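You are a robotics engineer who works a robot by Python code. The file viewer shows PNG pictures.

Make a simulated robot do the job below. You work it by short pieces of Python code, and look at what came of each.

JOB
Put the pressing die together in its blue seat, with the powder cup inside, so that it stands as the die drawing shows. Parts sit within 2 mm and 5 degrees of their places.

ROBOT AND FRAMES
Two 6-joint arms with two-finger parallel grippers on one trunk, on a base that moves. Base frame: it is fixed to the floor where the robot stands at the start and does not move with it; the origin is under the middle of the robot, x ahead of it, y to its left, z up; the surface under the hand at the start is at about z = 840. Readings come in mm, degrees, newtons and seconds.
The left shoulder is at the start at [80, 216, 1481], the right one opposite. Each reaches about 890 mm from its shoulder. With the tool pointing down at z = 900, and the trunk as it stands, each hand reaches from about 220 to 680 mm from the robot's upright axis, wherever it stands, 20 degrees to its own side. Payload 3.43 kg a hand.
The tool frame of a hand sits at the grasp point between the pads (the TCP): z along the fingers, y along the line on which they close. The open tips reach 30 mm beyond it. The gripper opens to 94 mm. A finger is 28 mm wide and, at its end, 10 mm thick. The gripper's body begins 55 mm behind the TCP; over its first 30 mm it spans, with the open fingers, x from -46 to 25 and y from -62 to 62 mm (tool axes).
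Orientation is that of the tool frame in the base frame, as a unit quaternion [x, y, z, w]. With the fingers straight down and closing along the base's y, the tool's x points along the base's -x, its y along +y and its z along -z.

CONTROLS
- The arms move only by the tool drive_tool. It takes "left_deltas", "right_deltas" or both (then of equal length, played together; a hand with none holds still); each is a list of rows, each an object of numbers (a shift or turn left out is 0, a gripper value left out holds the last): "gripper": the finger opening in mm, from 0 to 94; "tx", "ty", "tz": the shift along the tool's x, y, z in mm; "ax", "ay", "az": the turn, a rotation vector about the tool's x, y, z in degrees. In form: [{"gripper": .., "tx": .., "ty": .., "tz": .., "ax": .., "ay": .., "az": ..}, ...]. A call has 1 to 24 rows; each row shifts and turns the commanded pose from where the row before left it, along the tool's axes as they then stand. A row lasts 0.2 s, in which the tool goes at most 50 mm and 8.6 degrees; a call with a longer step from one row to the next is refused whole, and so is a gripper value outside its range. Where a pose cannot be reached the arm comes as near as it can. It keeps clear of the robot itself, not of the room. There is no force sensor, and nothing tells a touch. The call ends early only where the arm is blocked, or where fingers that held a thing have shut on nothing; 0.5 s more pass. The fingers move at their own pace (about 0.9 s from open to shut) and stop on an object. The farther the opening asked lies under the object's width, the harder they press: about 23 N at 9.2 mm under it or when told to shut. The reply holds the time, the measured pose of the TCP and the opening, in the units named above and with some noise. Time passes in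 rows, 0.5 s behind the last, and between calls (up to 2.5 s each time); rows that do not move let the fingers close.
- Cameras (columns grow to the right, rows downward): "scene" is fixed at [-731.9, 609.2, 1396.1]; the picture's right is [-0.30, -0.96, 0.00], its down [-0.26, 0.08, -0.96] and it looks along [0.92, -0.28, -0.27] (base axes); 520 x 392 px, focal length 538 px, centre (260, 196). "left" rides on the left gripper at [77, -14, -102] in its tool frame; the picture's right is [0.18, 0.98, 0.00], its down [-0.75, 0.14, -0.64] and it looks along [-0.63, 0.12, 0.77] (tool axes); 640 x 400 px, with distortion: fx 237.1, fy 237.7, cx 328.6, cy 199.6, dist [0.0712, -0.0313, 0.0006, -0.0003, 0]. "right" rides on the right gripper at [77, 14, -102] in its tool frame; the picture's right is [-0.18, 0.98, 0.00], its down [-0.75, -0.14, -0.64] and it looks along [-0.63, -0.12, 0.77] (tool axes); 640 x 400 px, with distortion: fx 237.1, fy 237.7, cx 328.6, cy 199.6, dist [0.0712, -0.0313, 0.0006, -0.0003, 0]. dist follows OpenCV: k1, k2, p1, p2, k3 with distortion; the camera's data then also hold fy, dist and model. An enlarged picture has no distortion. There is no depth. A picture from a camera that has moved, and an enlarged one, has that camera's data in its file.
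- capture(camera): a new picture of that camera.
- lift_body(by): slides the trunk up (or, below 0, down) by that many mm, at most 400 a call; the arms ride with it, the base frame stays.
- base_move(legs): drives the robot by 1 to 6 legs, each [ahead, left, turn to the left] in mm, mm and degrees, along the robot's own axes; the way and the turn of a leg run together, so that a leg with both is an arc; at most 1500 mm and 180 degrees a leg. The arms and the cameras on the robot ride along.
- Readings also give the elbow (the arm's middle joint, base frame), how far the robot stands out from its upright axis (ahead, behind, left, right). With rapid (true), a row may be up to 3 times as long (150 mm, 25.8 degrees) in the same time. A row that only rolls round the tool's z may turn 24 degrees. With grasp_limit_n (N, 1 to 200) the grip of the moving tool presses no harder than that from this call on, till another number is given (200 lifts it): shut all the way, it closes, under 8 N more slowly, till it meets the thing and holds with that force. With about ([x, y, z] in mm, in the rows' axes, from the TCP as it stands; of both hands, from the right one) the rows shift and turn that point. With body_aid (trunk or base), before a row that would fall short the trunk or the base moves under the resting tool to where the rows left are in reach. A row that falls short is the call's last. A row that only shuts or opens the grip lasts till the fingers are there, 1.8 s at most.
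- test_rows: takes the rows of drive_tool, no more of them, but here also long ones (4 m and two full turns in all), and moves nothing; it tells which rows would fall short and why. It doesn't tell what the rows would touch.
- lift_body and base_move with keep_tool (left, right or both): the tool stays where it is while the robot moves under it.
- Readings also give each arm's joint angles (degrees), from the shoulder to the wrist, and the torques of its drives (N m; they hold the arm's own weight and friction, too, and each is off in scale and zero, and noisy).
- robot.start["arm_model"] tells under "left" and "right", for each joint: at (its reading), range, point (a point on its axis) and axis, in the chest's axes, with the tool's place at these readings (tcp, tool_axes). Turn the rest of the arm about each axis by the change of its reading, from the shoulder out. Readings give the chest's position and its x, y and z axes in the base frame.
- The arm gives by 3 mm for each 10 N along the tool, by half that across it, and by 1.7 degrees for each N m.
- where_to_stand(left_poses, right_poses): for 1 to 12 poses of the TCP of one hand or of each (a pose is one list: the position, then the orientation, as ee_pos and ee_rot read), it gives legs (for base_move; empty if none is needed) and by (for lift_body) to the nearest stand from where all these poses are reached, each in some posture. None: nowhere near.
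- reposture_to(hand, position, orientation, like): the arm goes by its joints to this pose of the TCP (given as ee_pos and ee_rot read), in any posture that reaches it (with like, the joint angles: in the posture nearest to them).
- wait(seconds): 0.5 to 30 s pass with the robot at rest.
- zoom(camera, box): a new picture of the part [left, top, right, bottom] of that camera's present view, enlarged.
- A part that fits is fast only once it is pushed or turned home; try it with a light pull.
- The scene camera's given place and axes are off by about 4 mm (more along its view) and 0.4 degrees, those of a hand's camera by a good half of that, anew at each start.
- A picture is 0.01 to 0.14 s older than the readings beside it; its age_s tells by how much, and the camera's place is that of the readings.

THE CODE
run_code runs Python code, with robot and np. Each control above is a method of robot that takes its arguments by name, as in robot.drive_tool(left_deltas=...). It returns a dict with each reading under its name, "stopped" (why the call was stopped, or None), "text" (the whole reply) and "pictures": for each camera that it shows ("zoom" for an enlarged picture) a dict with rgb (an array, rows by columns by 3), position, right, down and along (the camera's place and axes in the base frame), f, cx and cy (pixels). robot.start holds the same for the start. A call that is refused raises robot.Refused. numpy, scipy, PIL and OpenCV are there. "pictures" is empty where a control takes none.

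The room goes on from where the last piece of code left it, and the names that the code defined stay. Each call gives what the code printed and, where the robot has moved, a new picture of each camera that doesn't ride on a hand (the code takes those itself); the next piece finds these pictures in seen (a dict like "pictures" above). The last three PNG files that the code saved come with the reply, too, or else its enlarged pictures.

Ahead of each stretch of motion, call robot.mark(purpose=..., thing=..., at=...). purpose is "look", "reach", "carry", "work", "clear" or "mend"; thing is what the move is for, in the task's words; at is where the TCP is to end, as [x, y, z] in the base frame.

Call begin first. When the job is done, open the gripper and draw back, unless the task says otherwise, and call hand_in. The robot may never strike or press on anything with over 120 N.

Request:
begin()

```text
The code runs in /workdir/runs/start0.
t: 0.0
left_ee_pos: [568.4, 314.3, 1058.8]
left_ee_rot: [0.0, 1.0, 0.0, -0.001]
left_width: 94.1
left_joint angles: [11.3, 26.2, 0.0, 87.4, 0.0, -113.6, -11.3]
left_joint torques: [0.98, 16.07, -0.22, 6.25, -0.2, -0.07, -0.12]
left_elbow: [268.0, 255.6, 1171.6]
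right_ee_pos: [600.4, -122.9, 1059.2]
right_ee_rot: [0.0, 1.0, 0.0, 0.0]
right_width: 94.0
right_joint angles: [-10.1, 30.8, 0.0, 79.6, 0.0, -110.5, 10.1]
right_joint torques: [-1.49, 18.13, 0.5, 5.49, 0.07, -0.06, 0.03]
right_elbow: [296.8, -176.9, 1188.3]
trunk travel left (down, up): [-812.0, 28.0]
robot x, y, heading: [0.9, 2.4, 0.0]
stands out: [646.0, 332.0, 376.0, 304.0]
chest position: [1.2, 0.4, 1481.4]
chest axes: [[1.0, 0.0, -0.0003], [0.0, 1.0, 0.0], [0.0003, 0.0, 1.0]]
at 0 s; pictures: scene
```

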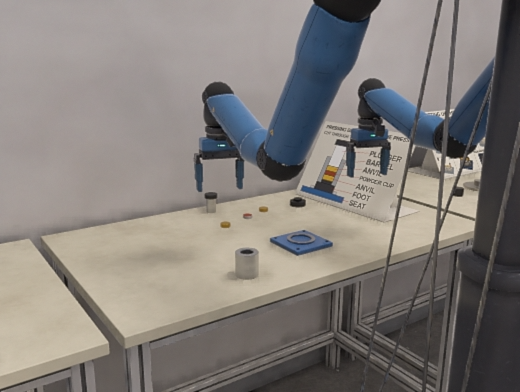

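```python
from PIL import Image
import cv2
def sv(p,n): Image.fromarray(p['rgb']).save(n)
z1=robot.zoom(camera='scene',box=[290,110,420,225]); sv(z1['pictures']['zoom'],'a.png')
z2=robot.zoom(camera='scene',box=[190,175,340,290]); sv(z2['pictures']['zoom'],'b.png')
print(z1['text'])
print(robot.start.keys())
print(robot.start['arm_model'])
print({k:v for k,v in z1['pictures']['zoom'].items() if k!='rgb'})
```

```text
3.41 times; it has an f, cx and cy of its own
dict_keys(['stopped', 'text', 't', 'left_ee_pos', 'left_ee_rot', 'left_width', 'left_joint angles', 'left_joint torques', 'left_elbow', 'right_ee_pos', 'right_ee_rot', 'right_width', 'right_joint angles', 'right_joint torques', 'right_elbow', 'trunk travel left (down, up)', 'robot x, y, heading', 'stands out', 'chest position', 'chest axes', 'pictures', 'arm_model'])
{'left': {'at': [11.35, 26.16, 0.0, 87.45, 0.0, -113.61, -11.35], 'range': [[-107.0, 107.0], [-66.0, 124.0], [0.0, 0.0], [2.0, 147.0], [-164.0, 164.0], [-115.0, 115.0], [-172.0, 172.0]], 'point': [[79.5, 215.6, 102.1], [79.6, 215.6, 0.2], [126.6, 225.0, -97.3], [268.9, 253.6, -308.7], [374.7, 274.8, -301.9], [568.7, 313.7, -215.4], [568.7, 313.7, -285.4]], 'axis': [[-0.0003, 0.0, 1.0], [0.1968, -0.9805, 0.0], [0.0, 0.0, 0.0], [0.1968, -0.9805, 0.0], [-0.8983, -0.1803, -0.4007], [0.1968, -0.9804, 0.0], [-0.0002, -0.0001, 1.0]], 'slides': [False, False, False, False, False, False, False], 'tcp': [568.7, 313.7, -420.4], 'tool_axes': [[-1.0, 0.0, -0.0002], [0.0, 1.0, 0.0001], [0.0002, 0.0001, -1.0]]}, 'right': {'at': [-10.12, 30.84, 0.0, 79.64, 0.0, -110.48, 10.12], 'range': [[-107.0, 107.0], [-66.0, 124.0], [0.0, 0.0], [2.0, 147.0], [-164.0, 164.0], [-115.0, 115.0], [-172.0, 172.0]], 'point': [[79.5, -215.7, 102.1], [79.6, -215.7, 0.2], [134.5, -205.9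, -93.1], [293.9, -177.4, -291.9], [400.3, -158.4, -291.0], [599.5, -122.9, -215.4], [599.5, -122.9, -285.4]], 'axis': [[0.0003, 0.0, -1.0], [0.1758, -0.9844, 0.0], [0.0, 0.0, 0.0], [0.1758, -0.9844, 0.0], [0.9221, 0.1646, 0.3501], [0.1758, -0.9844, 0.0001], [0.0003, 0.0, -1.0]], 'slides': [False, False, False, False, False, False, False], 'tcp': [599.5, -122.9, -420.4], 'tool_axes': [[-1.0, 0.0, -0.0003], [0.0, 1.0, 0.0], [0.0003, 0.0, -1.0]]}}
{'position': array([-731.9,  609.2, 1396.1]), 'right': array([-0.2962, -0.9551,  0.    ]), 'down': array([-0.2615,  0.0811, -0.9618]), 'along': array([ 0.9186, -0.2849, -0.2738]), 'f': 1835.6, 'cx': -63.8, 'cy': 293.1, 'age_s': 0.092}
at 0 s; pictures: a.png, b.png
```

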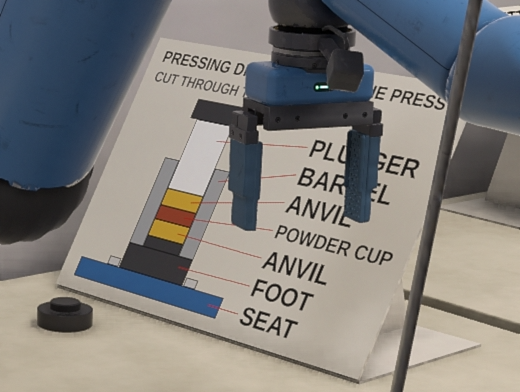

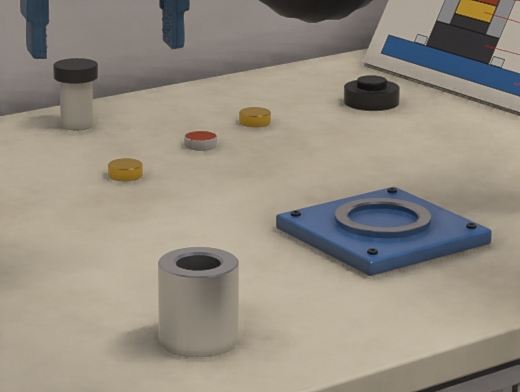

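```python
cl=robot.capture(camera='left'); cr=robot.capture(camera='right')
L0=cl['pictures']['left'];R0=cr['pictures']['right']
sv(L0,'l.png');sv(R0,'r.png')
print({k:v for k,v in L0.items() if k!='rgb'});print({k:v for k,v in R0.items() if k!='rgb'})
```

```text
{'position': array([ 492.7,  299.8, 1161.9]), 'right': array([-0.1839,  0.9829, -0.    ]), 'down': array([0.7538, 0.1411, 0.6418]), 'along': array([ 0.6308,  0.118 , -0.7669]), 'f': 237.1, 'cx': 328.6, 'cy': 199.6, 'fy': 237.7, 'dist': array([ 0.0712, -0.0313,  0.0006, -0.0003,  0.    ]), 'model': 'radial', 'age_s': 0.09}
{'position': array([ 522.3, -108.3, 1160.9]), 'right': array([ 0.1823,  0.9832, -0.0017]), 'down': array([ 0.7547, -0.1388,  0.6412]), 'along': array([ 0.6302, -0.1181, -0.7674]), 'f': 237.1, 'cx': 328.6, 'cy': 199.6, 'fy': 237.7, 'dist': array([ 0.0712, -0.0313,  0.0006, -0.0003,  0.    ]), 'model': 'radial', 'age_s': 0.079}
at 0 s; pictures: l.png, r.png
```

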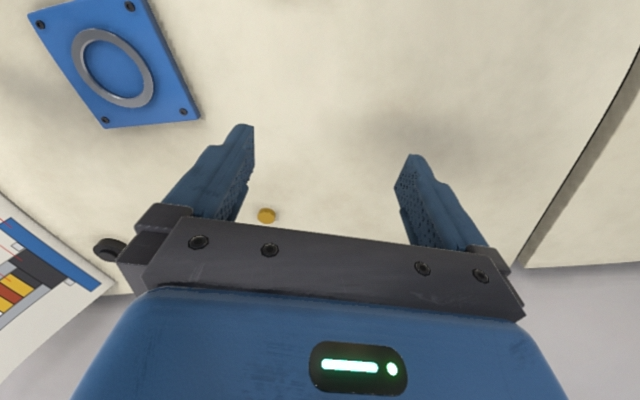

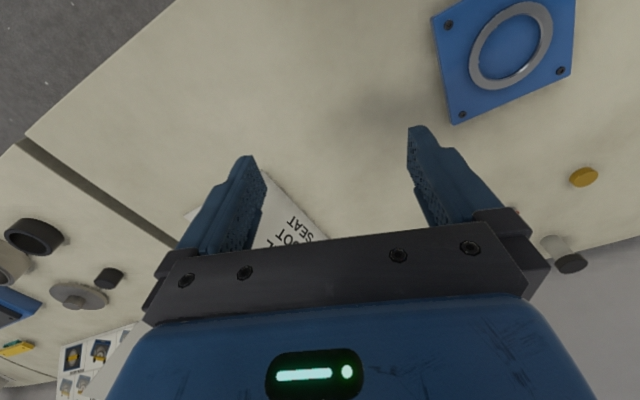

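```python
def zoom(cam,box,n=None):
    p=robot.zoom(camera=cam,box=[float(b) for b in box])['pictures']['zoom']
    if n: sv(p,n)
    return p
def big(p,n,s=2):
    im=p['rgb'] if isinstance(p,dict) else p
    Image.fromarray(cv2.resize(im,None,fx=s,fy=s,interpolation=cv2.INTER_CUBIC)).save(n)
za=zoom('scene',[295,135,385,205]); big(za,'a.png')
zb=zoom('scene',[195,180,280,244]); big(zb,'b.png')
zc=zoom('scene',[255,190,340,254]); big(zc,'c.png')
```

```text
at 0 s; pictures: a.png, b.png, c.png
```

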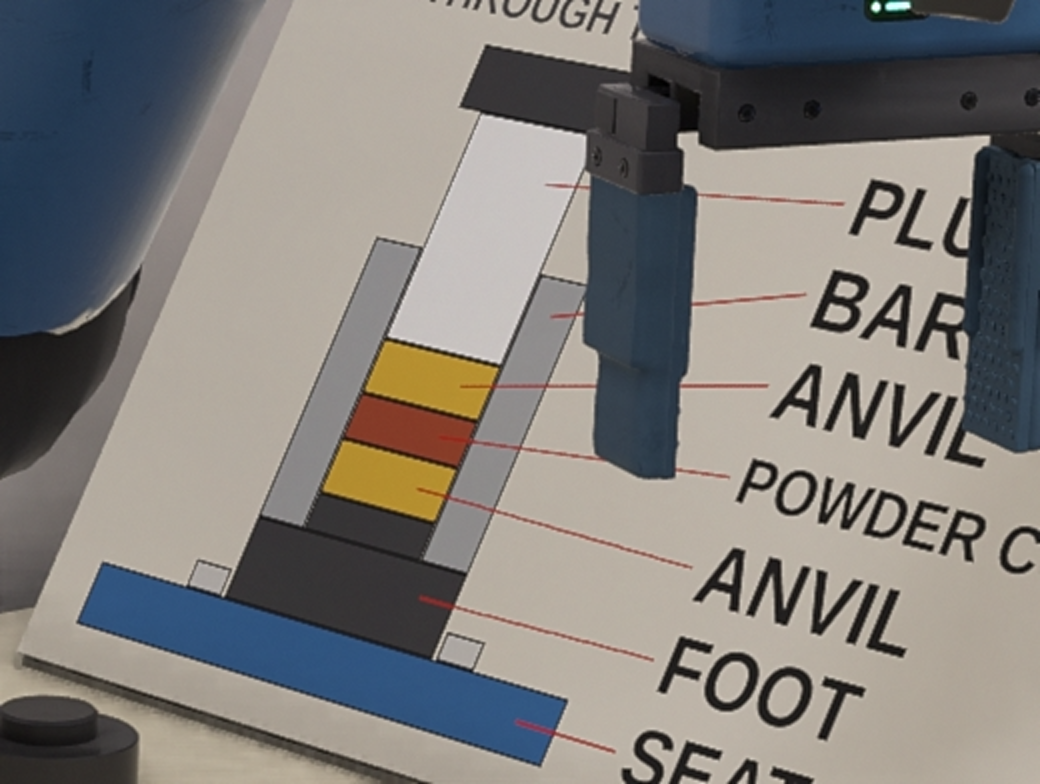

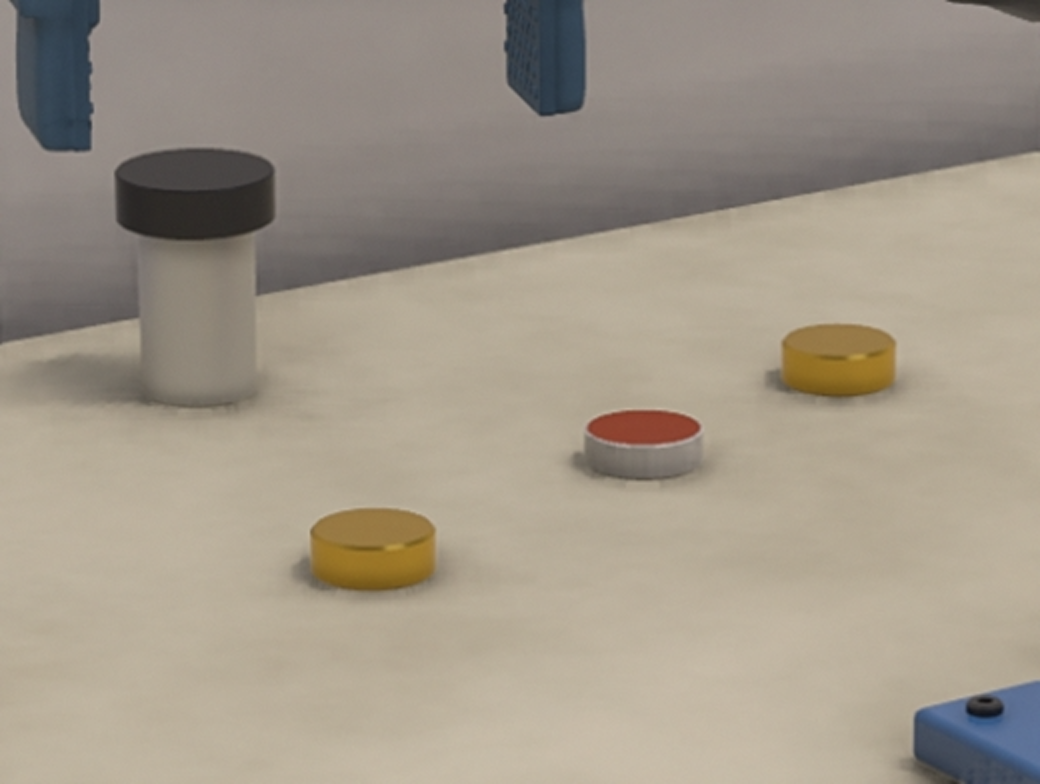

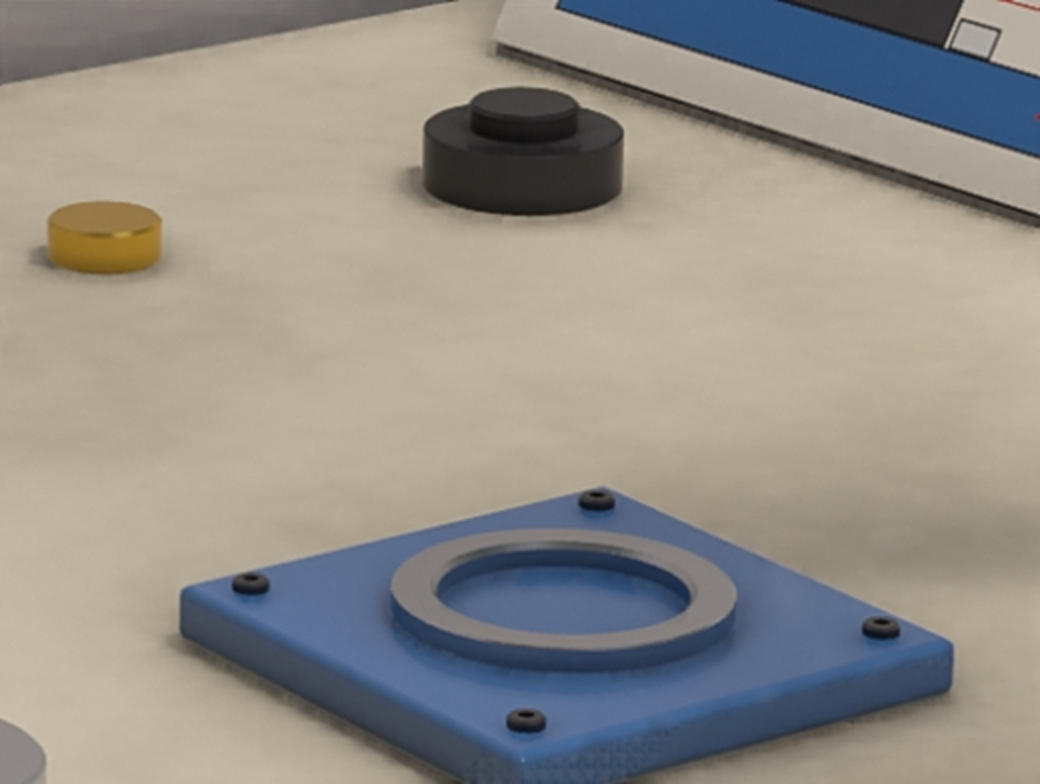

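```python
zd=zoom('scene',[210,230,295,294]); big(zd,'a.png')
ze=zoom('scene',[320,112,420,187]); big(ze,'b.png')
zl=zoom('left',[10,0,210,140]); big(zl,'c.png',1.6)
print({k:v for k,v in zl.items() if k!='rgb'}, zl['rgb'].shape)
```

```text
{'position': array([ 492.7,  299.8, 1161.9]), 'right': array([-0.1839,  0.9829, -0.    ]), 'down': array([0.7538, 0.1411, 0.6418]), 'along': array([ 0.6308,  0.118 , -0.7669]), 'f': 628.6, 'cx': 909.6, 'cy': 548.9, 'age_s': 0.09} (397, 640, 3)
at 0 s; pictures: a.png, b.png, c.png
```

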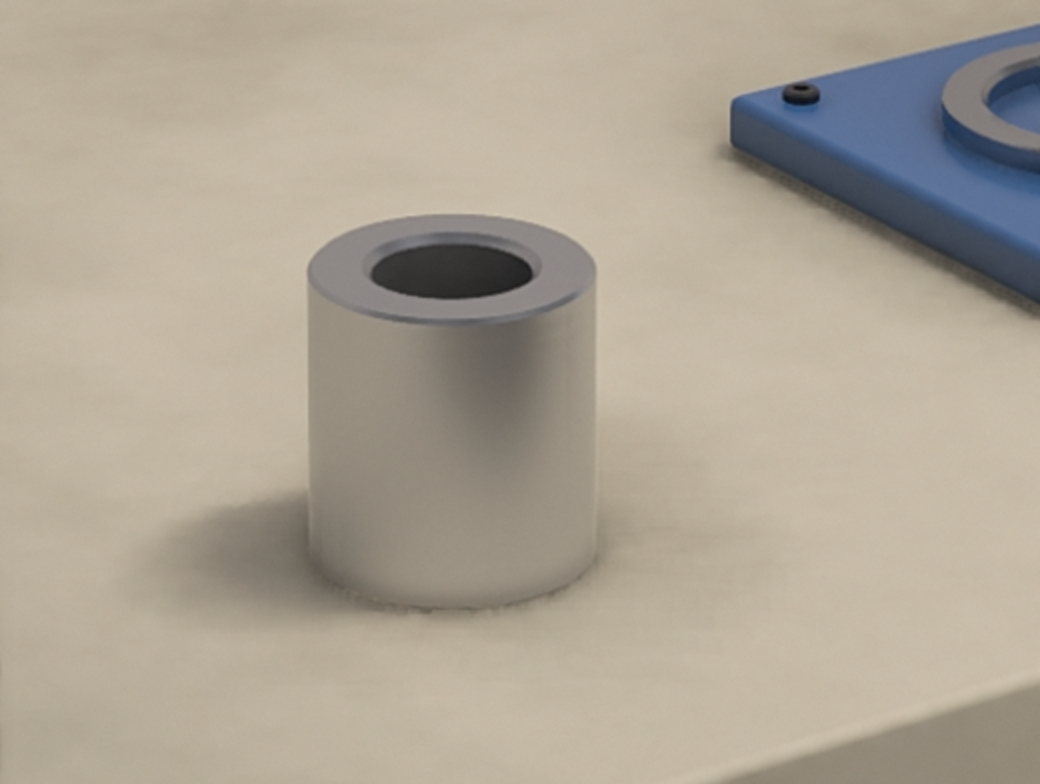

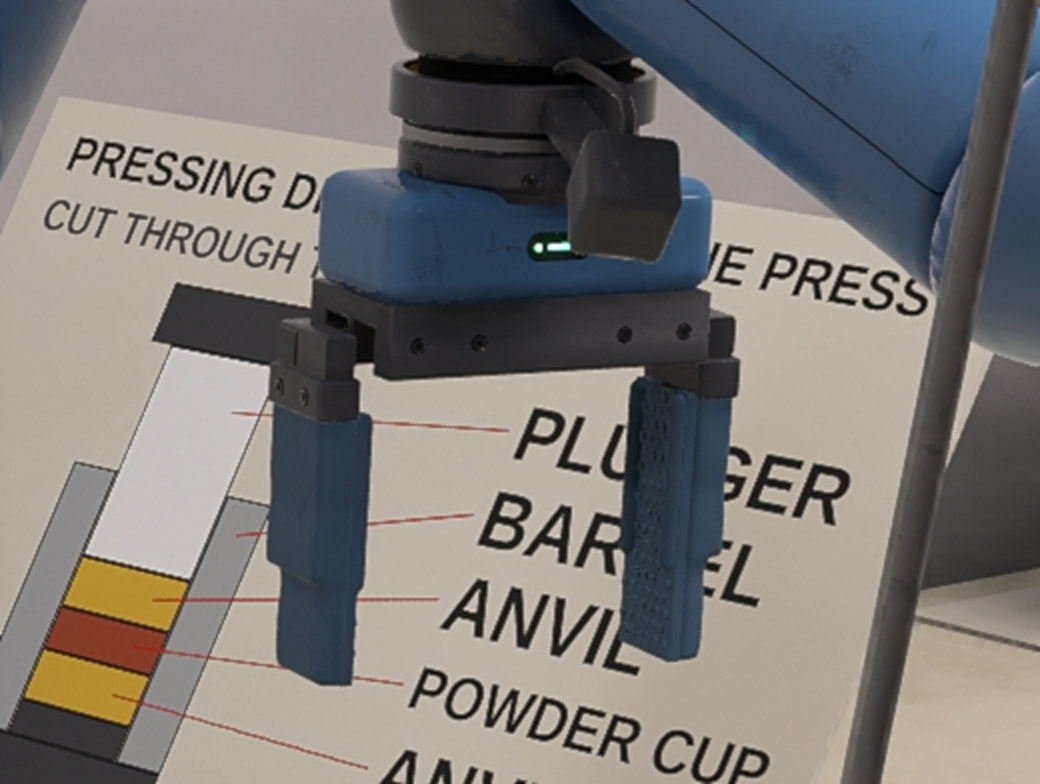

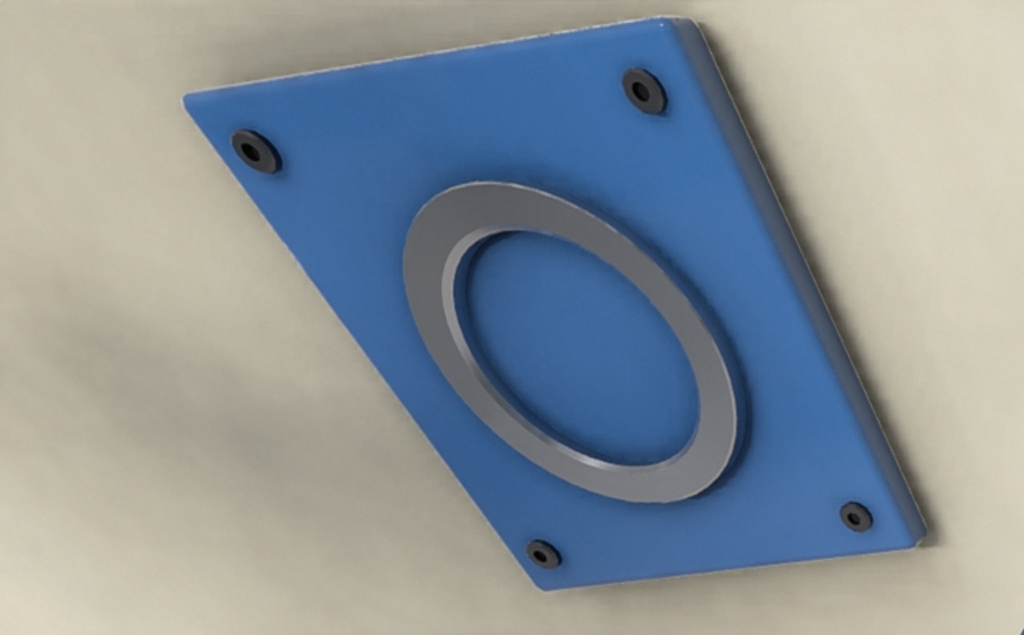

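```python
from scipy.spatial.transform import Rotation as Rot
from scipy.optimize import least_squares
np.set_printoptions(precision=2,suppress=True,linewidth=160)
def camR(p): return np.array([p['right'],p['down'],p['along']],float).T
def ray(p,u,v):
    if 'dist' in p and p.get('dist') is not None:
        K=np.array([[p['f'],0,p['cx']],[0,p['fy'],p['cy']],[0,0,1]])
        x,y=cv2.undistortPoints(np.array([[[u,v]]],float),K,np.array(p['dist'])).ravel()
    else: x,y=(u-p['cx'])/p['f'],(v-p['cy'])/p['f']
    d=camR(p)@np.array([x,y,1.]); return d/np.linalg.norm(d)
def atz(p,u,v,z):
    d=ray(p,u,v);o=np.array(p['position']);return o+d*(z-o[2])/d[2]
def proj(p,X):
    X=np.atleast_2d(X);c=(X-p['position'])@camR(p)
    if 'dist' in p and p.get('dist') is not None:
        K=np.array([[p['f'],0,p['cx']],[0,p['fy'],p['cy']],[0,0,1]])
        return cv2.projectPoints(c,np.zeros(3),np.zeros(3),K,np.array(p['dist']))[0].reshape(-1,2)
    return np.c_[p['f']*c[:,0]/c[:,2]+p['cx'],p['f']*c[:,1]/c[:,2]+p['cy']]
def tri(obs):
    A=np.zeros((3,3));b=np.zeros(3)
    for p,u,v in obs:
        d=ray(p,u,v);M=np.eye(3)-np.outer(d,d);A+=M;b+=M@p['position']
    X=np.linalg.solve(A,b)
    return X,[round(float(np.linalg.norm(np.cross(X-p['position'],ray(p,u,v)))),2) for p,u,v in obs]
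zr=zoom('right',[415,0,595,135]); big(zr,'a.png',1.6)
for n,(u,v) in dict(s1=(250,578),s2=(596,495),s3=(881,622),s4=(526,714)).items(): print(n,atz(zc,u/2,v/2,855))
for n,(u,v) in dict(a=(249,151),b=(640,91),c=(853,518),d=(540,555)).items(): print(n,atz(zl,u/1.6,v/1.6,855))
print('anvilA',atz(zb,373/2,528/2,850),atz(L0,266,215,850),atz(R0,584,177,850))
print('cup',atz(zb,644/2,427/2,850),'anvilB',atz(zb,838/2,341/2,850),'plunger',atz(zb,199/2,388/2,840))
print('foot',atz(zc,523/2,183/2,840),'barrel',atz(zd,453/2,548/2,840))
```

```text
s1 [654.49 132.49 855.  ]
s2 [684.81  32.67 855.  ]
s3 [583.28   2.09 855.  ]
s4 [553.32 101.78 855.  ]
a [569.07   9.85 855.  ]
b [538.61 108.96 855.  ]
c [637.7  139.32 855.  ]
d [668.01  40.6  855.  ]
anvilA [834.73 237.01 850.  ] [805.49 243.47 850.  ] [803.71 234.68 850.  ]
cup [895.32 147.19 850.  ] anvilB [954.76  73.5  850.  ] plunger [996.09 247.83 840.  ]
foot [983.01 -63.51 840.  ] barrel [458.89 273.74 840.  ]
at 0 s; pictures: a.png
```

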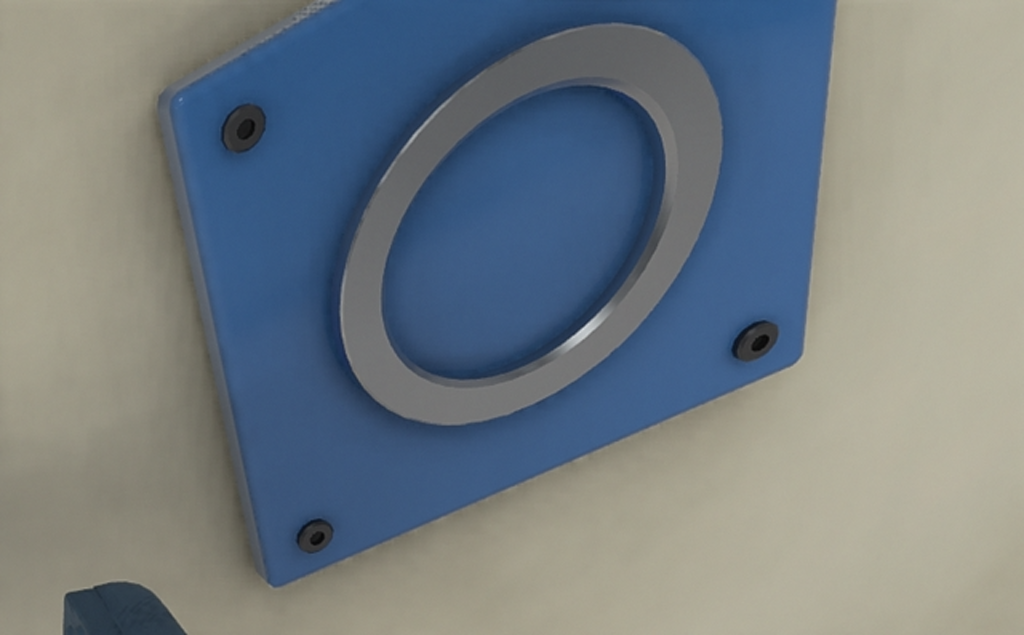

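```python
S={'a':[(zl,249/1.6,151/1.6),(zr,245/1.6,129/1.6),(zc,881/2,622/2)],
'b':[(zl,640/1.6,91/1.6),(zc,526/2,714/2)],
'c':[(zl,853/1.6,518/1.6),(zr,759/1.6,342/1.6),(zc,250/2,578/2)],
'd':[(zl,540/1.6,555/1.6),(zr,316.5/1.6,537.5/1.6),(zc,596/2,495/2)]}
for k,o in S.items(): print(k,tri(o),tri(o[:2]))
print(tri([(L0,266,215),(R0,584,177)]))
sc=robot.start['pictures']['scene']
for uv in [(125,337),(41,237),(440,243),(470,234),(295,190),(388,222),(417,211),(108,345),(30,240)]: print(uv,atz(sc,*uv,845))
print(robot.start['pictures'].keys())
```

```text
a (array([569.01,   8.47, 857.67]), [2.84, 2.16, 2.97]) (array([569.09,   8.14, 853.15]), [0.43, 0.43])
b (array([537.68, 109.9 , 860.59]), [2.17, 2.17]) (array([537.68, 109.9 , 860.59]), [2.17, 2.17])
c (array([636.79, 138.14, 858.05]), [2.46, 3.36, 3.6]) (array([637.5 , 138.49, 853.16]), [0.97, 0.97])
d (array([667.36,  39.42, 857.9 ]), [2.77, 2.77, 3.52]) (array([668.39,  39.19, 853.09]), [0.62, 0.62])
(array([810.61, 242.39, 843.67]), [0.87, 0.87])
(125, 337) [237.27 583.8  845.  ]
(41, 237) [886.56 783.41 845.  ]
(440, 243) [ 495.51 -310.58  845.  ]
(470, 234) [ 533.69 -441.87  845.  ]
(295, 190) [1158.13 -119.53  845.  ]
(388, 222) [ 706.04 -265.04  845.  ]
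(417, 211) [ 780.57 -419.52  845.  ]
(108, 345) [217.2  616.48 845.  ]
(30, 240) [869.14 811.98 845.  ]
dict_keys(['scene', 'right', 'left'])
at 0 s; pictures: none, as the robot has not moved
```

```python
zf=zoom('scene',[260,196,520,392]); big(zf,'a.png')
zg=zoom('scene',[60,196,320,392]); big(zg,'b.png')
q=[0,1,0,0]
P=dict(seat=(603,74),anvA=(811,242),cup=(872,155),anvB=(930,82),plunger=(972,253),foot=(958,-54),barrel=(447,278))
r=robot.where_to_stand(left_poses=[[*v,872]+q for v in P.values()]);print(r['text'])
r=robot.where_to_stand(left_poses=[[*P[k],872]+q for k in ['seat','anvA','cup','anvB','plunger']],right_poses=[[*P[k],872]+q for k in ['seat','foot']]);print(r['text'])
r=robot.where_to_stand(left_poses=[[*P[k],872]+q for k in ['seat','anvA','cup','anvB','plunger','foot']]);print(r['text'])
```

```text
legs: None
by: None
legs: None
by: None
legs: None
by: None
at 0 s; pictures: scene, a.png, b.png
```

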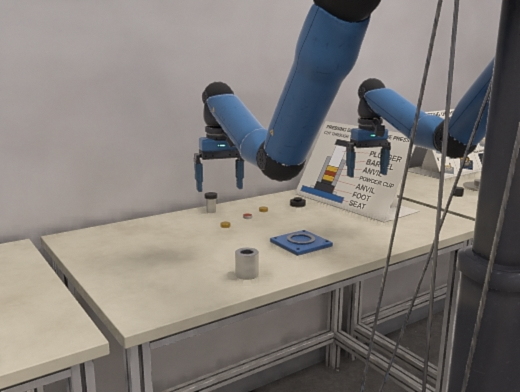

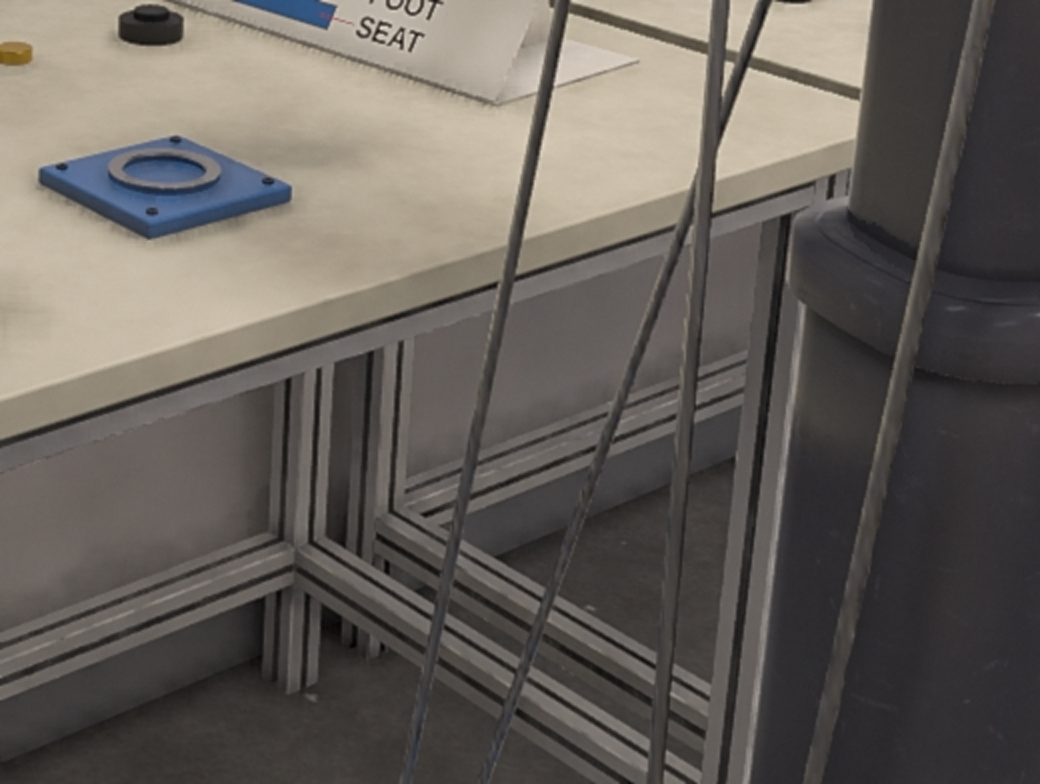

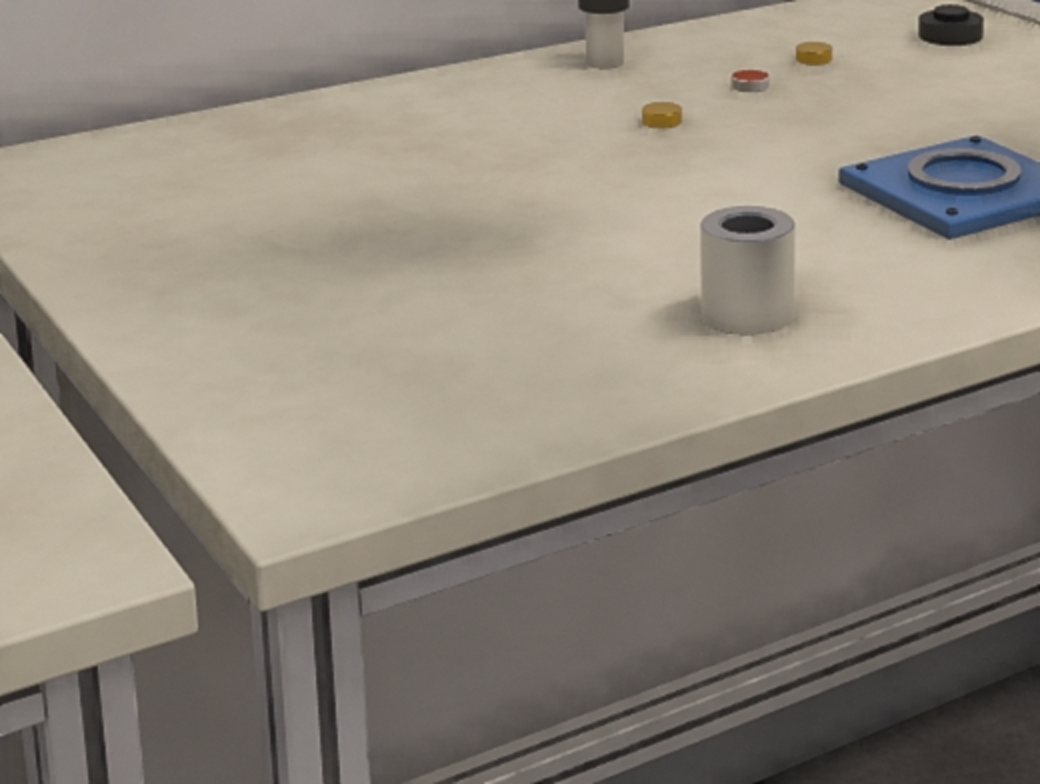

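```python
def Rtool(yaw=0,tilt=0):
    # tilt>0: fingers point forward (away from robot)
    return Rot.from_euler('z',yaw,degrees=True)*Rot.from_euler('y',-tilt,degrees=True)*Rot.from_quat([0,1,0,0])
print(Rtool(0,30).as_matrix())
for k in P:
  for h in ['left','right']:
    out=[]
    for tilt in [0,15,30,45]:
        r=robot.where_to_stand(**{h+'_poses':[[*P[k],872]+list(Rtool(0,tilt).as_quat())]})
        out.append((tilt,r.get('legs'),r.get('by')))
    print(k,h,out)
```

```text
[[-0.87  0.    0.5 ]
 [ 0.    1.    0.  ]
 [-0.5   0.   -0.87]]
seat left [(0, [[75.0, -75.0, 0.0]], -100.0), (15, [], -200.0), (30, [], -200.0), (45, [], -100.0)]
seat right [(0, [[150.0, 75.0, 0.0]], -100.0), (15, [[75.0, 75.0, 0.0]], -100.0), (30, [], -300.0), (45, [], -200.0)]
anvA left [(0, [[225.0, 0.0, 0.0]], -200.0), (15, [[225.0, 0.0, 0.0]], -100.0), (30, [[150.0, 0.0, 0.0]], -200.0), (45, [[75.0, 0.0, 0.0]], -300.0)]
anvA right [(0, [[150.0, 225.0, 0.0], [0.0, 0.0, 30.0]], -200.0), (15, [[225.0, 150.0, 0.0], [0.0, 0.0, 15.0]], -200.0), (30, [[225.0, 150.0, 0.0]], -300.0), (45, [[225.0, 150.0, 0.0]], -200.0)]
cup left [(0, [[300.0, -150.0, 0.0]], -200.0), (15, [[225.0, 0.0, 0.0]], -300.0), (30, [[225.0, 0.0, 0.0]], -200.0), (45, [[150.0, 0.0, 0.0]], -300.0)]
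cup right [(0, [[225.0, 75.0, 0.0], [0.0, 0.0, 30.0]], -200.0), (15, [[225.0, 150.0, 0.0], [0.0, 0.0, 15.0]], -200.0), (30, [[225.0, 150.0, 0.0]], -300.0), (45, [[225.0, 150.0, 0.0]], -200.0)]
anvB left [(0, [[300.0, -150.0, 0.0], [0.0, 0.0, -15.0]], -200.0), (15, [[300.0, -150.0, 0.0]], -200.0), (30, [[225.0, -75.0, 0.0]], -300.0), (45, [[225.0, -75.0, 0.0]], -200.0)]
anvB right [(0, [[225.0, 150.0, 0.0], [0.0, 0.0, 30.0]], -200.0), (15, [[225.0, 150.0, 0.0], [0.0, 0.0, 15.0]], -300.0), (30, [[225.0, 150.0, 0.0]], -400.0), (45, [[225.0, 150.0, 0.0]], -300.0)]
plunger left [(0, [[225.0, 75.0, 0.0], [0.0, 0.0, -60.0]], -200.0), (15, [[225.0, 0.0, 0.0], [0.0, 0.0, -30.0]], -300.0), (30, [[225.0, 0.0, 0.0], [0.0, 0.0, -15.0]], -300.0), (45, [[225.0, 0.0, 0.0]], -300.0)]
plunger right [(0, [[225.0, 75.0, 0.0], [0.0, 0.0, 60.0]], -200.0), (15, [[225.0, 75.0, 0.0], [0.0, 0.0, 60.0]], -300.0), (30, [[225.0, 150.0, 0.0], [0.0, 0.0, 30.0]], -300.0), (45, [[225.0, 150.0, 0.0], [0.0, 0.0, 30.0]], -300.0)]
foot left [(0, [[300.0, -225.0, 0.0], [0.0, 0.0, -15.0]], -200.0), (15, [[300.0, -150.0, 0.0]], -300.0), (30, [[300.0, -150.0, 0.0]], -200.0), (45, [[225.0, -150.0, 0.0]], -300.0)]
foot right [(0, [[300.0, -75.0, 0.0], [0.0, 0.0, 30.0]], -200.0), (15, [[225.0, 75.0, 0.0], [0.0, 0.0, 30.0]], -200.0), (30, [[225.0, 0.0, 0.0], [0.0, 0.0, 15.0]], -300.0), (45, [[225.0, 75.0, 0.0]], -300.0)]
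barrel left [(0, [], 0.0), (15, [], 0.0), (30, [], 0.0), (45, [], 0.0)]
barrel right [(0, [[75.0, 150.0, 0.0]], -100.0), (15, [[75.0, 150.0, 0.0]], -100.0), (30, [[0.0, 150.0, 0.0]], -100.0), (45, [[0.0, 0.0, 15.0]], -300.0)]
at 0 s; pictures: scene
```

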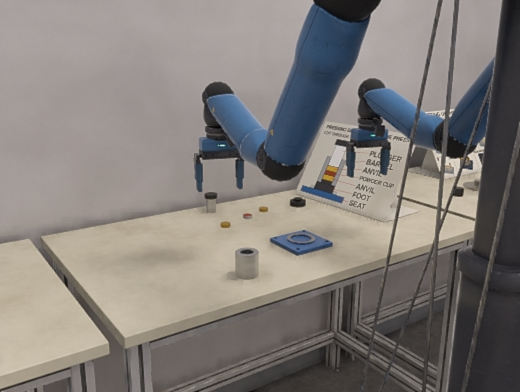

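```python
AM=robot.start['arm_model']
def fk(h,q):
    m=AM[h];R=np.eye(3);t=np.zeros(3);pts=[]
    for i in range(7):
        a=np.array(m['axis'][i]);p=np.array(m['point'][i]);pts.append(R@p+t)
        if np.linalg.norm(a)<.5: continue
        Ri=Rot.from_rotvec(a/np.linalg.norm(a)*np.radians(q[i]-m['at'][i])).as_matrix()
        t=R@(p-Ri@p)+t;R=R@Ri
    return R@np.array(m['tcp'])+t,R@np.array(m['tool_axes']).T,np.array(pts)
def ik(h,pos,R,stand,zs,q0=None):
    C=Rot.from_euler('z',stand[2],degrees=True).as_matrix();o=np.array([stand[0],stand[1],zs])
    p=C.T@(np.array(pos)-o);Rm=C.T@R.as_matrix();idx=[0,1,3,4,5,6]
    rg=np.array(AM[h]['range'])[idx]
    def f(x):
        q=np.zeros(7);q[idx]=x;a,b,_=fk(h,q);return np.r_[a-p,200*Rot.from_matrix(b@Rm.T).as_rotvec()]
    s=least_squares(f,np.array(q0 if q0 is not None else AM[h]['at'])[idx],bounds=(rg[:,0],rg[:,1]))
    q=np.zeros(7);q[idx]=s.x
    return q,round(float(np.linalg.norm(s.fun)),1),fk(h,q)[2][3]@C.T+o
st=(290,-150,-15)
for k,z,zs in [('foot',878,1390),('foot',960,1390),('seat',890,1390),('seat',950,1390),('anvA',870,1390),('cup',870,1390),('anvB',870,1390),('barrel',900,1390),('barrel',960,1390),('seat',990,1450),('plunger',905,1450),('plunger',1010,1450),('seat',1015,1450)]:
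    print(k,z,zs,*ik('left',[*P[k],z],Rtool(0),st,zs))
print(ik('right',[520,-180,950],Rtool(72,45),st,1390))
print(ik('right',[520,-180,950],Rtool(60,30),st,1390))
for uv in [(497/2,45/2)]: print('board far bottom',atz(zc,*uv,846))
print('board near bottom',atz(zf,497/2,103/2,846),atz(zf,638/2,62/2,846),'edge',atz(zf,0,203,846),atz(zf,428,69,846),'leg',atz(zf,380,112,785))
b0=atz(zc,497/2,45/2,846);b1=atz(zf,497/2,103/2,846);e=(b0-b1)/np.linalg.norm(b0-b1)
d=ray(ze,58/2,96/2);o=ze['position'];print('board far top',o+d*((b0-o)@e)/(d@e))
print('table edge by right cam',atz(R0,28,131,838),atz(R0,170,2,838))
```

```text
foot 878 1390 [  5.29  32.12   0.    60.94   0.01 -93.07   9.71] 0.0 [ 643.57   -0.12 1103.  ]
foot 960 1390 [   5.29   33.06    0.     74.08    0.01 -107.15    9.71] 0.0 [ 648.22   -0.92 1106.75]
seat 890 1390 [  26.42  -27.2     0.    131.77   -0.   -104.58  -11.42] 0.0 [ 292.67   11.38 1050.94]
seat 950 1390 [  26.42  -25.41    0.    141.41   -0.   -115.    -11.42] 4.1 [ 303.13   13.49 1046.95]
anvA 870 1390 [  42.77   13.46    0.     88.32   -0.   -101.79  -27.77] 0.0 [ 529.27   93.75 1046.4 ]
cup 870 1390 [  29.65   17.66    0.     82.36   -0.   -100.03  -14.65] 0.0 [ 563.27   74.39 1056.15]
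anvB 870 1390 [ 20.01  25.52   0.    70.37   0.   -95.91  -5.01] 0.0 [ 611.6    54.2  1079.17]
barrel 900 1390 [  99.24  -16.89    0.    126.62   -0.01 -109.73  -84.24] 0.0 [ 415.71  -31.79 1032.69]
barrel 960 1390 [  99.24  -16.99    0.    136.21   -0.01 -115.    -84.24] 17.3 [ 415.64  -32.44 1032.82]
seat 990 1450 [  26.42  -25.66    0.    138.19   -0.   -112.54  -11.42] 0.0 [ 301.64   13.19 1107.5 ]
plunger 905 1450 [ 36.42  49.28   0.    23.    -0.   -72.29 -21.41] 0.0 [ 700.91  146.78 1241.89]
plunger 1010 1450 [ 36.41  42.1    0.    56.12  -0.   -98.23 -21.42] 0.0 [ 674.51  136.42 1206.2 ]
seat 1015 1450 [  26.42  -25.66    0.    142.26   -0.   -115.    -11.42] 6.6 [ 301.67   13.2  1107.48]
(array([-35.42, -28.79,   0.  , 132.68,  34.98, -75.12, -51.89]), 0.0, array([ 178.  , -428.49, 1054.71]))
(array([-49.95, -24.5 ,   0.  , 136.1 ,  12.29, -84.14, -23.3 ]), 0.0, array([ 215.62, -445.67, 1045.02]))
board far bottom [1104.82 -101.75  846.  ]
board near bottom [ 709.19 -253.29  846.  ] [ 770.4  -422.56  846.  ] edge [318.91 283.3  846.  ] [ 554.11 -472.01  846.  ] leg [ 554.48 -393.64  785.  ]
board far top [1157.34 -238.86 1108.45]
table edge by right cam [ 589.21 -546.96  838.  ] [ 499.35 -269.65  838.  ]
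at 0 s; pictures: none, as the robot has not moved
```

```python
from scipy.spatial.transform import Slerp
CMD={h:[np.array(robot.start[h+'_ee_pos'],float),Rtool(0)] for h in ['left','right']}
LOG=[]
def make_rows(h,wps,R1=None,grip=None,vmax=40.,blend=25.,vend=None,vstart=None,acc=14.,gspan=(0.1,0.7),nmin=1):
    """flowing path through the waypoints (corners rounded), speeds in mm a row"""
    p0,R0=CMD[h];R1=R0 if R1 is None else R1
    W=[p0]+[np.array(w,float) for w in wps];pts=[W[0]]
    for i in range(1,len(W)-1):
        a,b,c=W[i-1],W[i],W[i+1];la,lc=np.linalg.norm(b-a),np.linalg.norm(c-b)
        bl=blend[i-1] if hasattr(blend,'__len__') else blend
        s=b+(a-b)/la*min(bl,la*.5);e=b+(c-b)/lc*min(bl,lc*.5)
        pts+=list(np.linspace(pts[-1],s,60)[1:])
        pts+=[(1-t)**2*s+2*t*(1-t)*b+t*t*e for t in np.linspace(0,1,30)[1:]]
    pts+=list(np.linspace(pts[-1],W[-1],60)[1:]);pts=np.array(pts)
    s=np.r_[0,np.cumsum(np.linalg.norm(np.diff(pts,axis=0),axis=1))]+np.arange(len(pts))*1e-9;L=s[-1]
    v0=vstart or 4.;v1=vend or 3.
    v=np.minimum(vmax,np.minimum(np.sqrt(v0**2+2*acc*s),np.sqrt(v1**2+2*acc*(L-s))))
    T=np.r_[0,np.cumsum(np.diff(s)/(.5*(v[1:]+v[:-1])))]
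    n=max(nmin,int(np.ceil(T[-1])));sl=Slerp([0,1],Rot.concatenate([R0,R1]))
    while True:
        ss=np.interp(np.linspace(0,T[-1],n+1),T,s)
        Pn=np.c_[[np.interp(ss,s,pts[:,k]) for k in range(3)]].T
        u=np.linspace(0,1,n+1);Rs=sl(np.clip(.5*u+.5*(3*u*u-2*u**3),0,1))
        rows=[]
        for i in range(n):
            d=Rs[i].inv().apply(Pn[i+1]-Pn[i]);a=np.degrees((Rs[i].inv()*Rs[i+1]).as_rotvec())
            rows.append(dict(tx=float(d[0]),ty=float(d[1]),tz=float(d[2]),ax=float(a[0]),ay=float(a[1]),az=float(a[2])))
        if max(np.linalg.norm([r['ax'],r['ay'],r['az']]) for r in rows)<8.3: break
        n+=1
    if grip is not None: rows[min(n-1,int(gspan[0]*n))]['gripper']=float(grip)
    return rows,[W[-1].copy(),R1]
def report(r,h='left'):
    global last;last=r
    e=np.degrees((Rot.from_quat(r[h+'_ee_rot'])*CMD[h][1].inv()).as_rotvec())
    print('t',r['t'],'stopped',r['stopped'],'| cmd',CMD[h][0],'pos',np.array(r[h+'_ee_pos']),'rot err',e,'w',r[h+'_width'],'chest',r['chest position'])
    print('   q',r[h+'_joint angles'],'tau',r[h+'_joint torques'])
    LOG.append((h,CMD[h][0].copy(),{k:v for k,v in r.items() if k!='pictures'}))
def go(h,wps,R1=None,test=False,limit=None,**kw):
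    rows,new=make_rows(h,wps,R1,**kw)
    if test:
        r=robot.test_rows(**{h+'_deltas':rows});print(len(rows),'rows:',r['text']);return r
    ex={} if limit is None else dict(grasp_limit_n=limit)
    r=robot.drive_tool(**{h+'_deltas':rows},**ex);CMD[h]=new;report(r,h);return r
STAND=np.array([295,-120,-15.]);BY=-80
def to_now(p): return Rot.from_euler('z',15,degrees=True).apply(np.array(p)-[STAND[0],STAND[1],BY])
park=to_now([525,-170,955]);print(park)
go('right',[park],Rtool(87,45),test=True);
```

```text
[ 235.1    11.23 1035.  ]
15 rows: every row is in reach
at 0 s; pictures: scene
```

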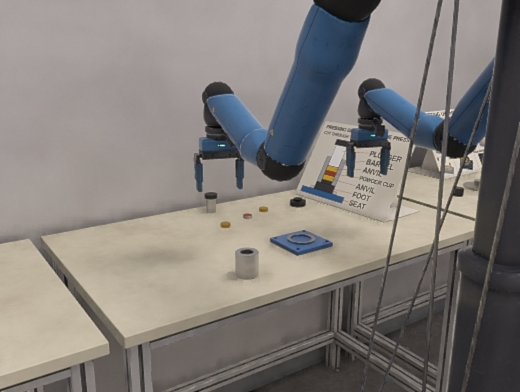

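```python
def zoom_at(cam,X,half,ref=None,n=None):
    ref=ref or robot.capture(camera=cam)['pictures'][cam]
    u,v=proj(ref,np.array(X,float))[0];H,W=ref['rgb'].shape[:2];hv=half*H/W
    u=np.clip(u,half,W-half);v=np.clip(v,hv,H-hv)
    return zoom(cam,[round(u-half),round(v-hv),round(u+half),round(v+hv)],n)
zlA=zoom_at('left',[811,242,845],54);zrA=zoom_at('right',[811,242,845],54)
zlF=zoom_at('left',[958,-54,850],54);zrP=zoom_at('right',[972,253,870],54)
robot.mark(purpose='clear',thing='die drawing',at=[float(x) for x in park])
r=go('right',[park],Rtool(87,45))
print(r['text'])
```

```text
t 3.4 stopped None | cmd [ 235.1    11.23 1035.  ] pos [ 235.9   11.5 1034.9] rot err [-0.08 -0.35  0.04] w 94.0 chest [0.7, 0.2, 1481.4]
   q [-29.3, -30.1, 0.0, 132.5, 37.6, -77.4, -58.0] tau [-0.92, 1.03, 0.29, 5.84, 0.95, 0.3, -0.04]
t: 3.4
left_ee_pos: [568.4, 314.3, 1058.6]
left_ee_rot: [0.0, 1.0, 0.0, -0.001]
left_width: 94.1
left_joint angles: [11.3, 26.2, 0.0, 87.3, 0.0, -113.5, -11.3]
left_joint torques: [0.88, 15.76, -0.11, 6.38, -0.18, -0.07, -0.09]
left_elbow: [268.0, 255.6, 1171.6]
right_ee_pos: [235.9, 11.5, 1034.9]
right_ee_rot: [-0.637, 0.669, 0.261, 0.279]
right_width: 94.0
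right_joint angles: [-29.3, -30.1, 0.0, 132.5, 37.6, -77.4, -58.0]
right_joint torques: [-0.92, 1.03, 0.29, 5.84, 0.95, 0.3, -0.04]
right_elbow: [-49.6, -291.0, 1148.4]
right joints allow a turn about the tool's z of: [230.0, -110.0]
trunk travel left (down, up): [-812.0, 28.0]
robot x, y, heading: [0.9, 2.4, 0.0]
stands out: [615.0, 332.0, 376.0, 359.0]
chest position: [0.7, 0.2, 1481.4]
chest axes: [[1.0, 0.0, 0.0001], [0.0, 1.0, 0.0001], [-0.0001, -0.0001, 1.0]]
at 3 s; pictures: scene, 081_zoom.png, 083_zoom.png, 085_zoom.png
```

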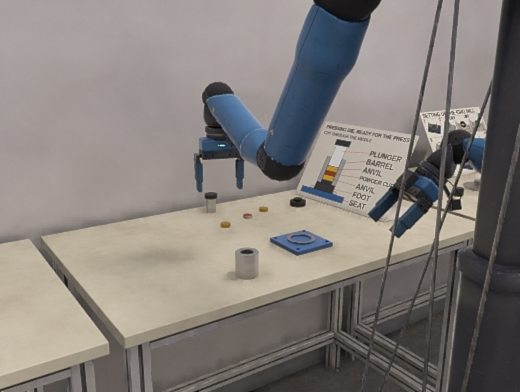

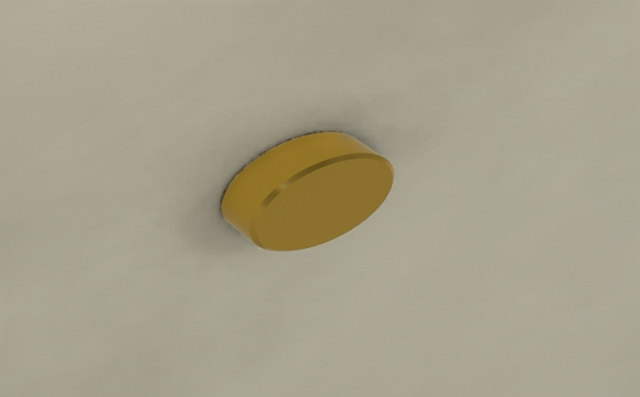

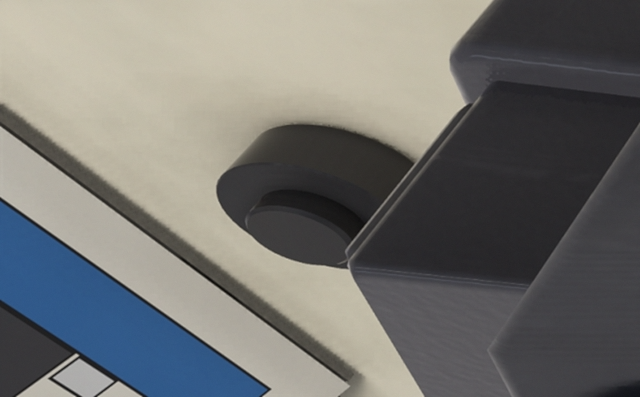

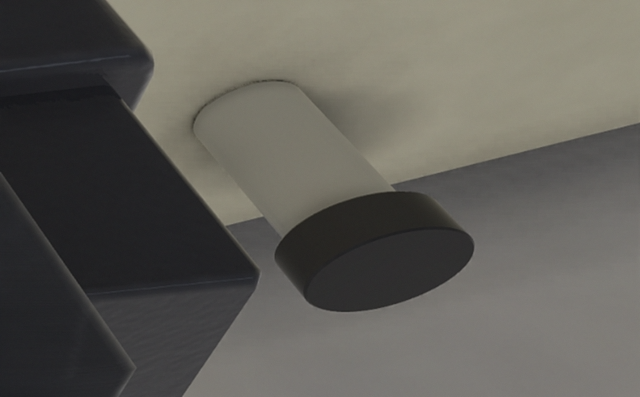

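```python
R1p=robot.capture(camera='right')['pictures']['right'];big(R1p['rgb'][::-1,::-1].copy(),'a.png',1.6)
big(zoom('scene',[290,115,425,225]),'b.png')
```

```text
at 3 s; pictures: a.png, b.png
```

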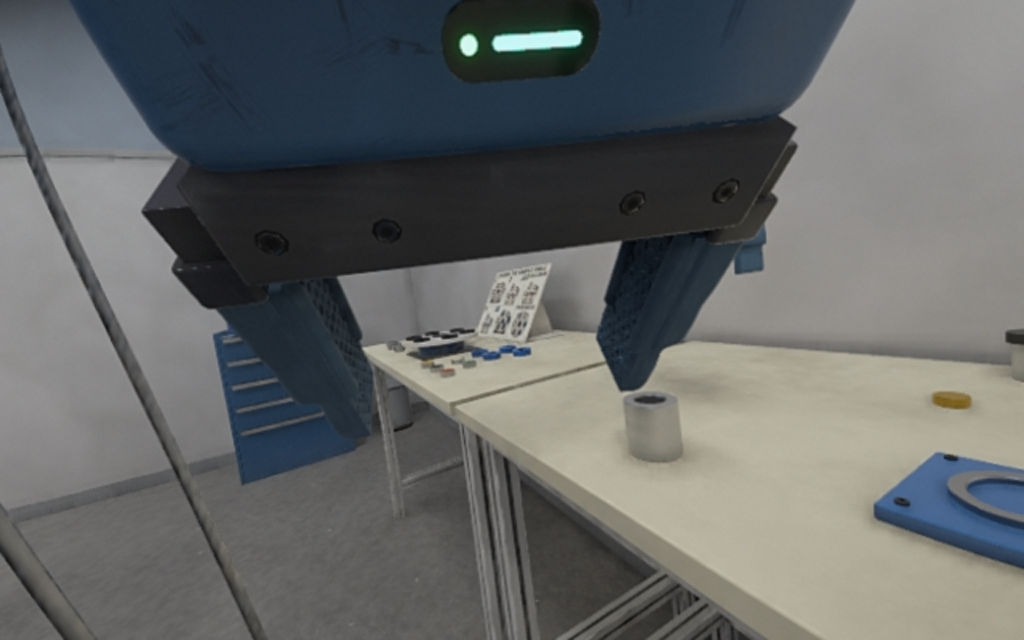

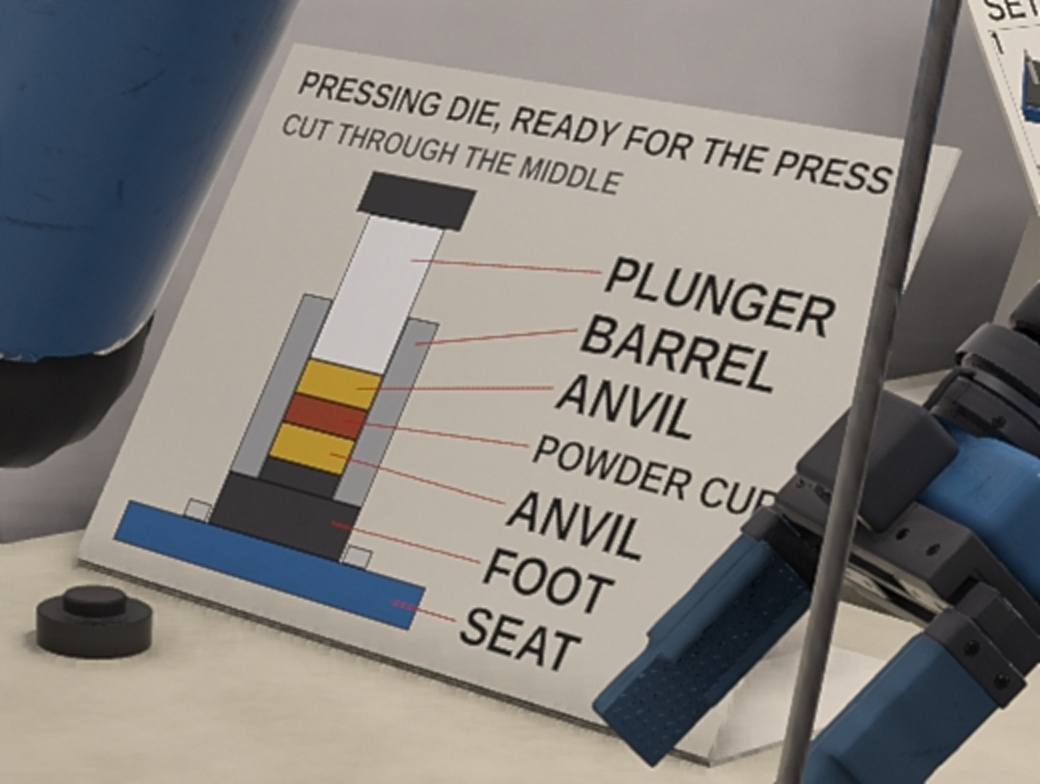

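```python
def plane(p,a,b):
    n=np.cross(ray(p,*a),ray(p,*b));return n/np.linalg.norm(n),np.array(p['position'])
fl=lambda u,v:(640-u/1.6,400-v/1.6)
rr=[plane(R1p,fl(50,192),fl(258,632)),plane(R1p,fl(0,528),fl(78,636))]
ss=[plane(sc,(440,2),(365,390)),plane(sc,(490,88),(383,390)),plane(sc,(457,2),(437,390))]
for i,(n1,o1) in enumerate(rr):
  for j,(n2,o2) in enumerate(ss):
    print(i,j,[np.linalg.solve(np.array([n1,n2,[0,0,1]]),[n1@o1,n2@o2,z]) for z in (300,800,1300)])
print('edge',atz(R1p,*fl(455,407),838),atz(R1p,*fl(925,638),838))
print('barrel top',tri([(R1p,*fl(651,399)),(zd,226,134.5)]))
print(robot.where_to_stand(left_poses=[[*P[k],872,0,1,0,0] for k in ['anvB','anvA']])['text'])
```

```text
0 0 [array([223.72, 100.74, 300.  ]), array([113.42, 110.4 , 800.  ]), array([   3.11,  120.05, 1300.  ])]
0 1 [array([219.91, 106.37, 300.  ]), array([210.77, -33.14, 800.  ]), array([ 201.63, -172.66, 1300.  ])]
0 2 [array([ 570.29, -410.24,  300.  ]), array([ 326.31, -203.5 ,  800.  ]), array([  82.34,    3.23, 1300.  ])]
1 0 [array([230.08,  96.4 , 300.  ]), array([-179.68,  310.48,  800.  ]), array([-589.43,  524.56, 1300.  ])]
1 1 [array([176.25, 144.26, 300.  ]), array([ 45.99, 109.87, 800.  ]), array([ -84.27,   75.48, 1300.  ])]
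1 2 [array([ 1921.86, -1407.59,   300.  ]), array([ 751.  , -516.89,  800.  ]), array([-419.85,  373.81, 1300.  ])]
edge [233.49 577.11 838.  ] [447.78  33.86 838.  ]
barrel top (array([447.04, 276.35, 903.28]), [2.33, 2.33])
legs: [[300.0, -150.0, 0.0], [0.0, 0.0, -15.0]]
by: -100.0
at 3 s; pictures: scene
```

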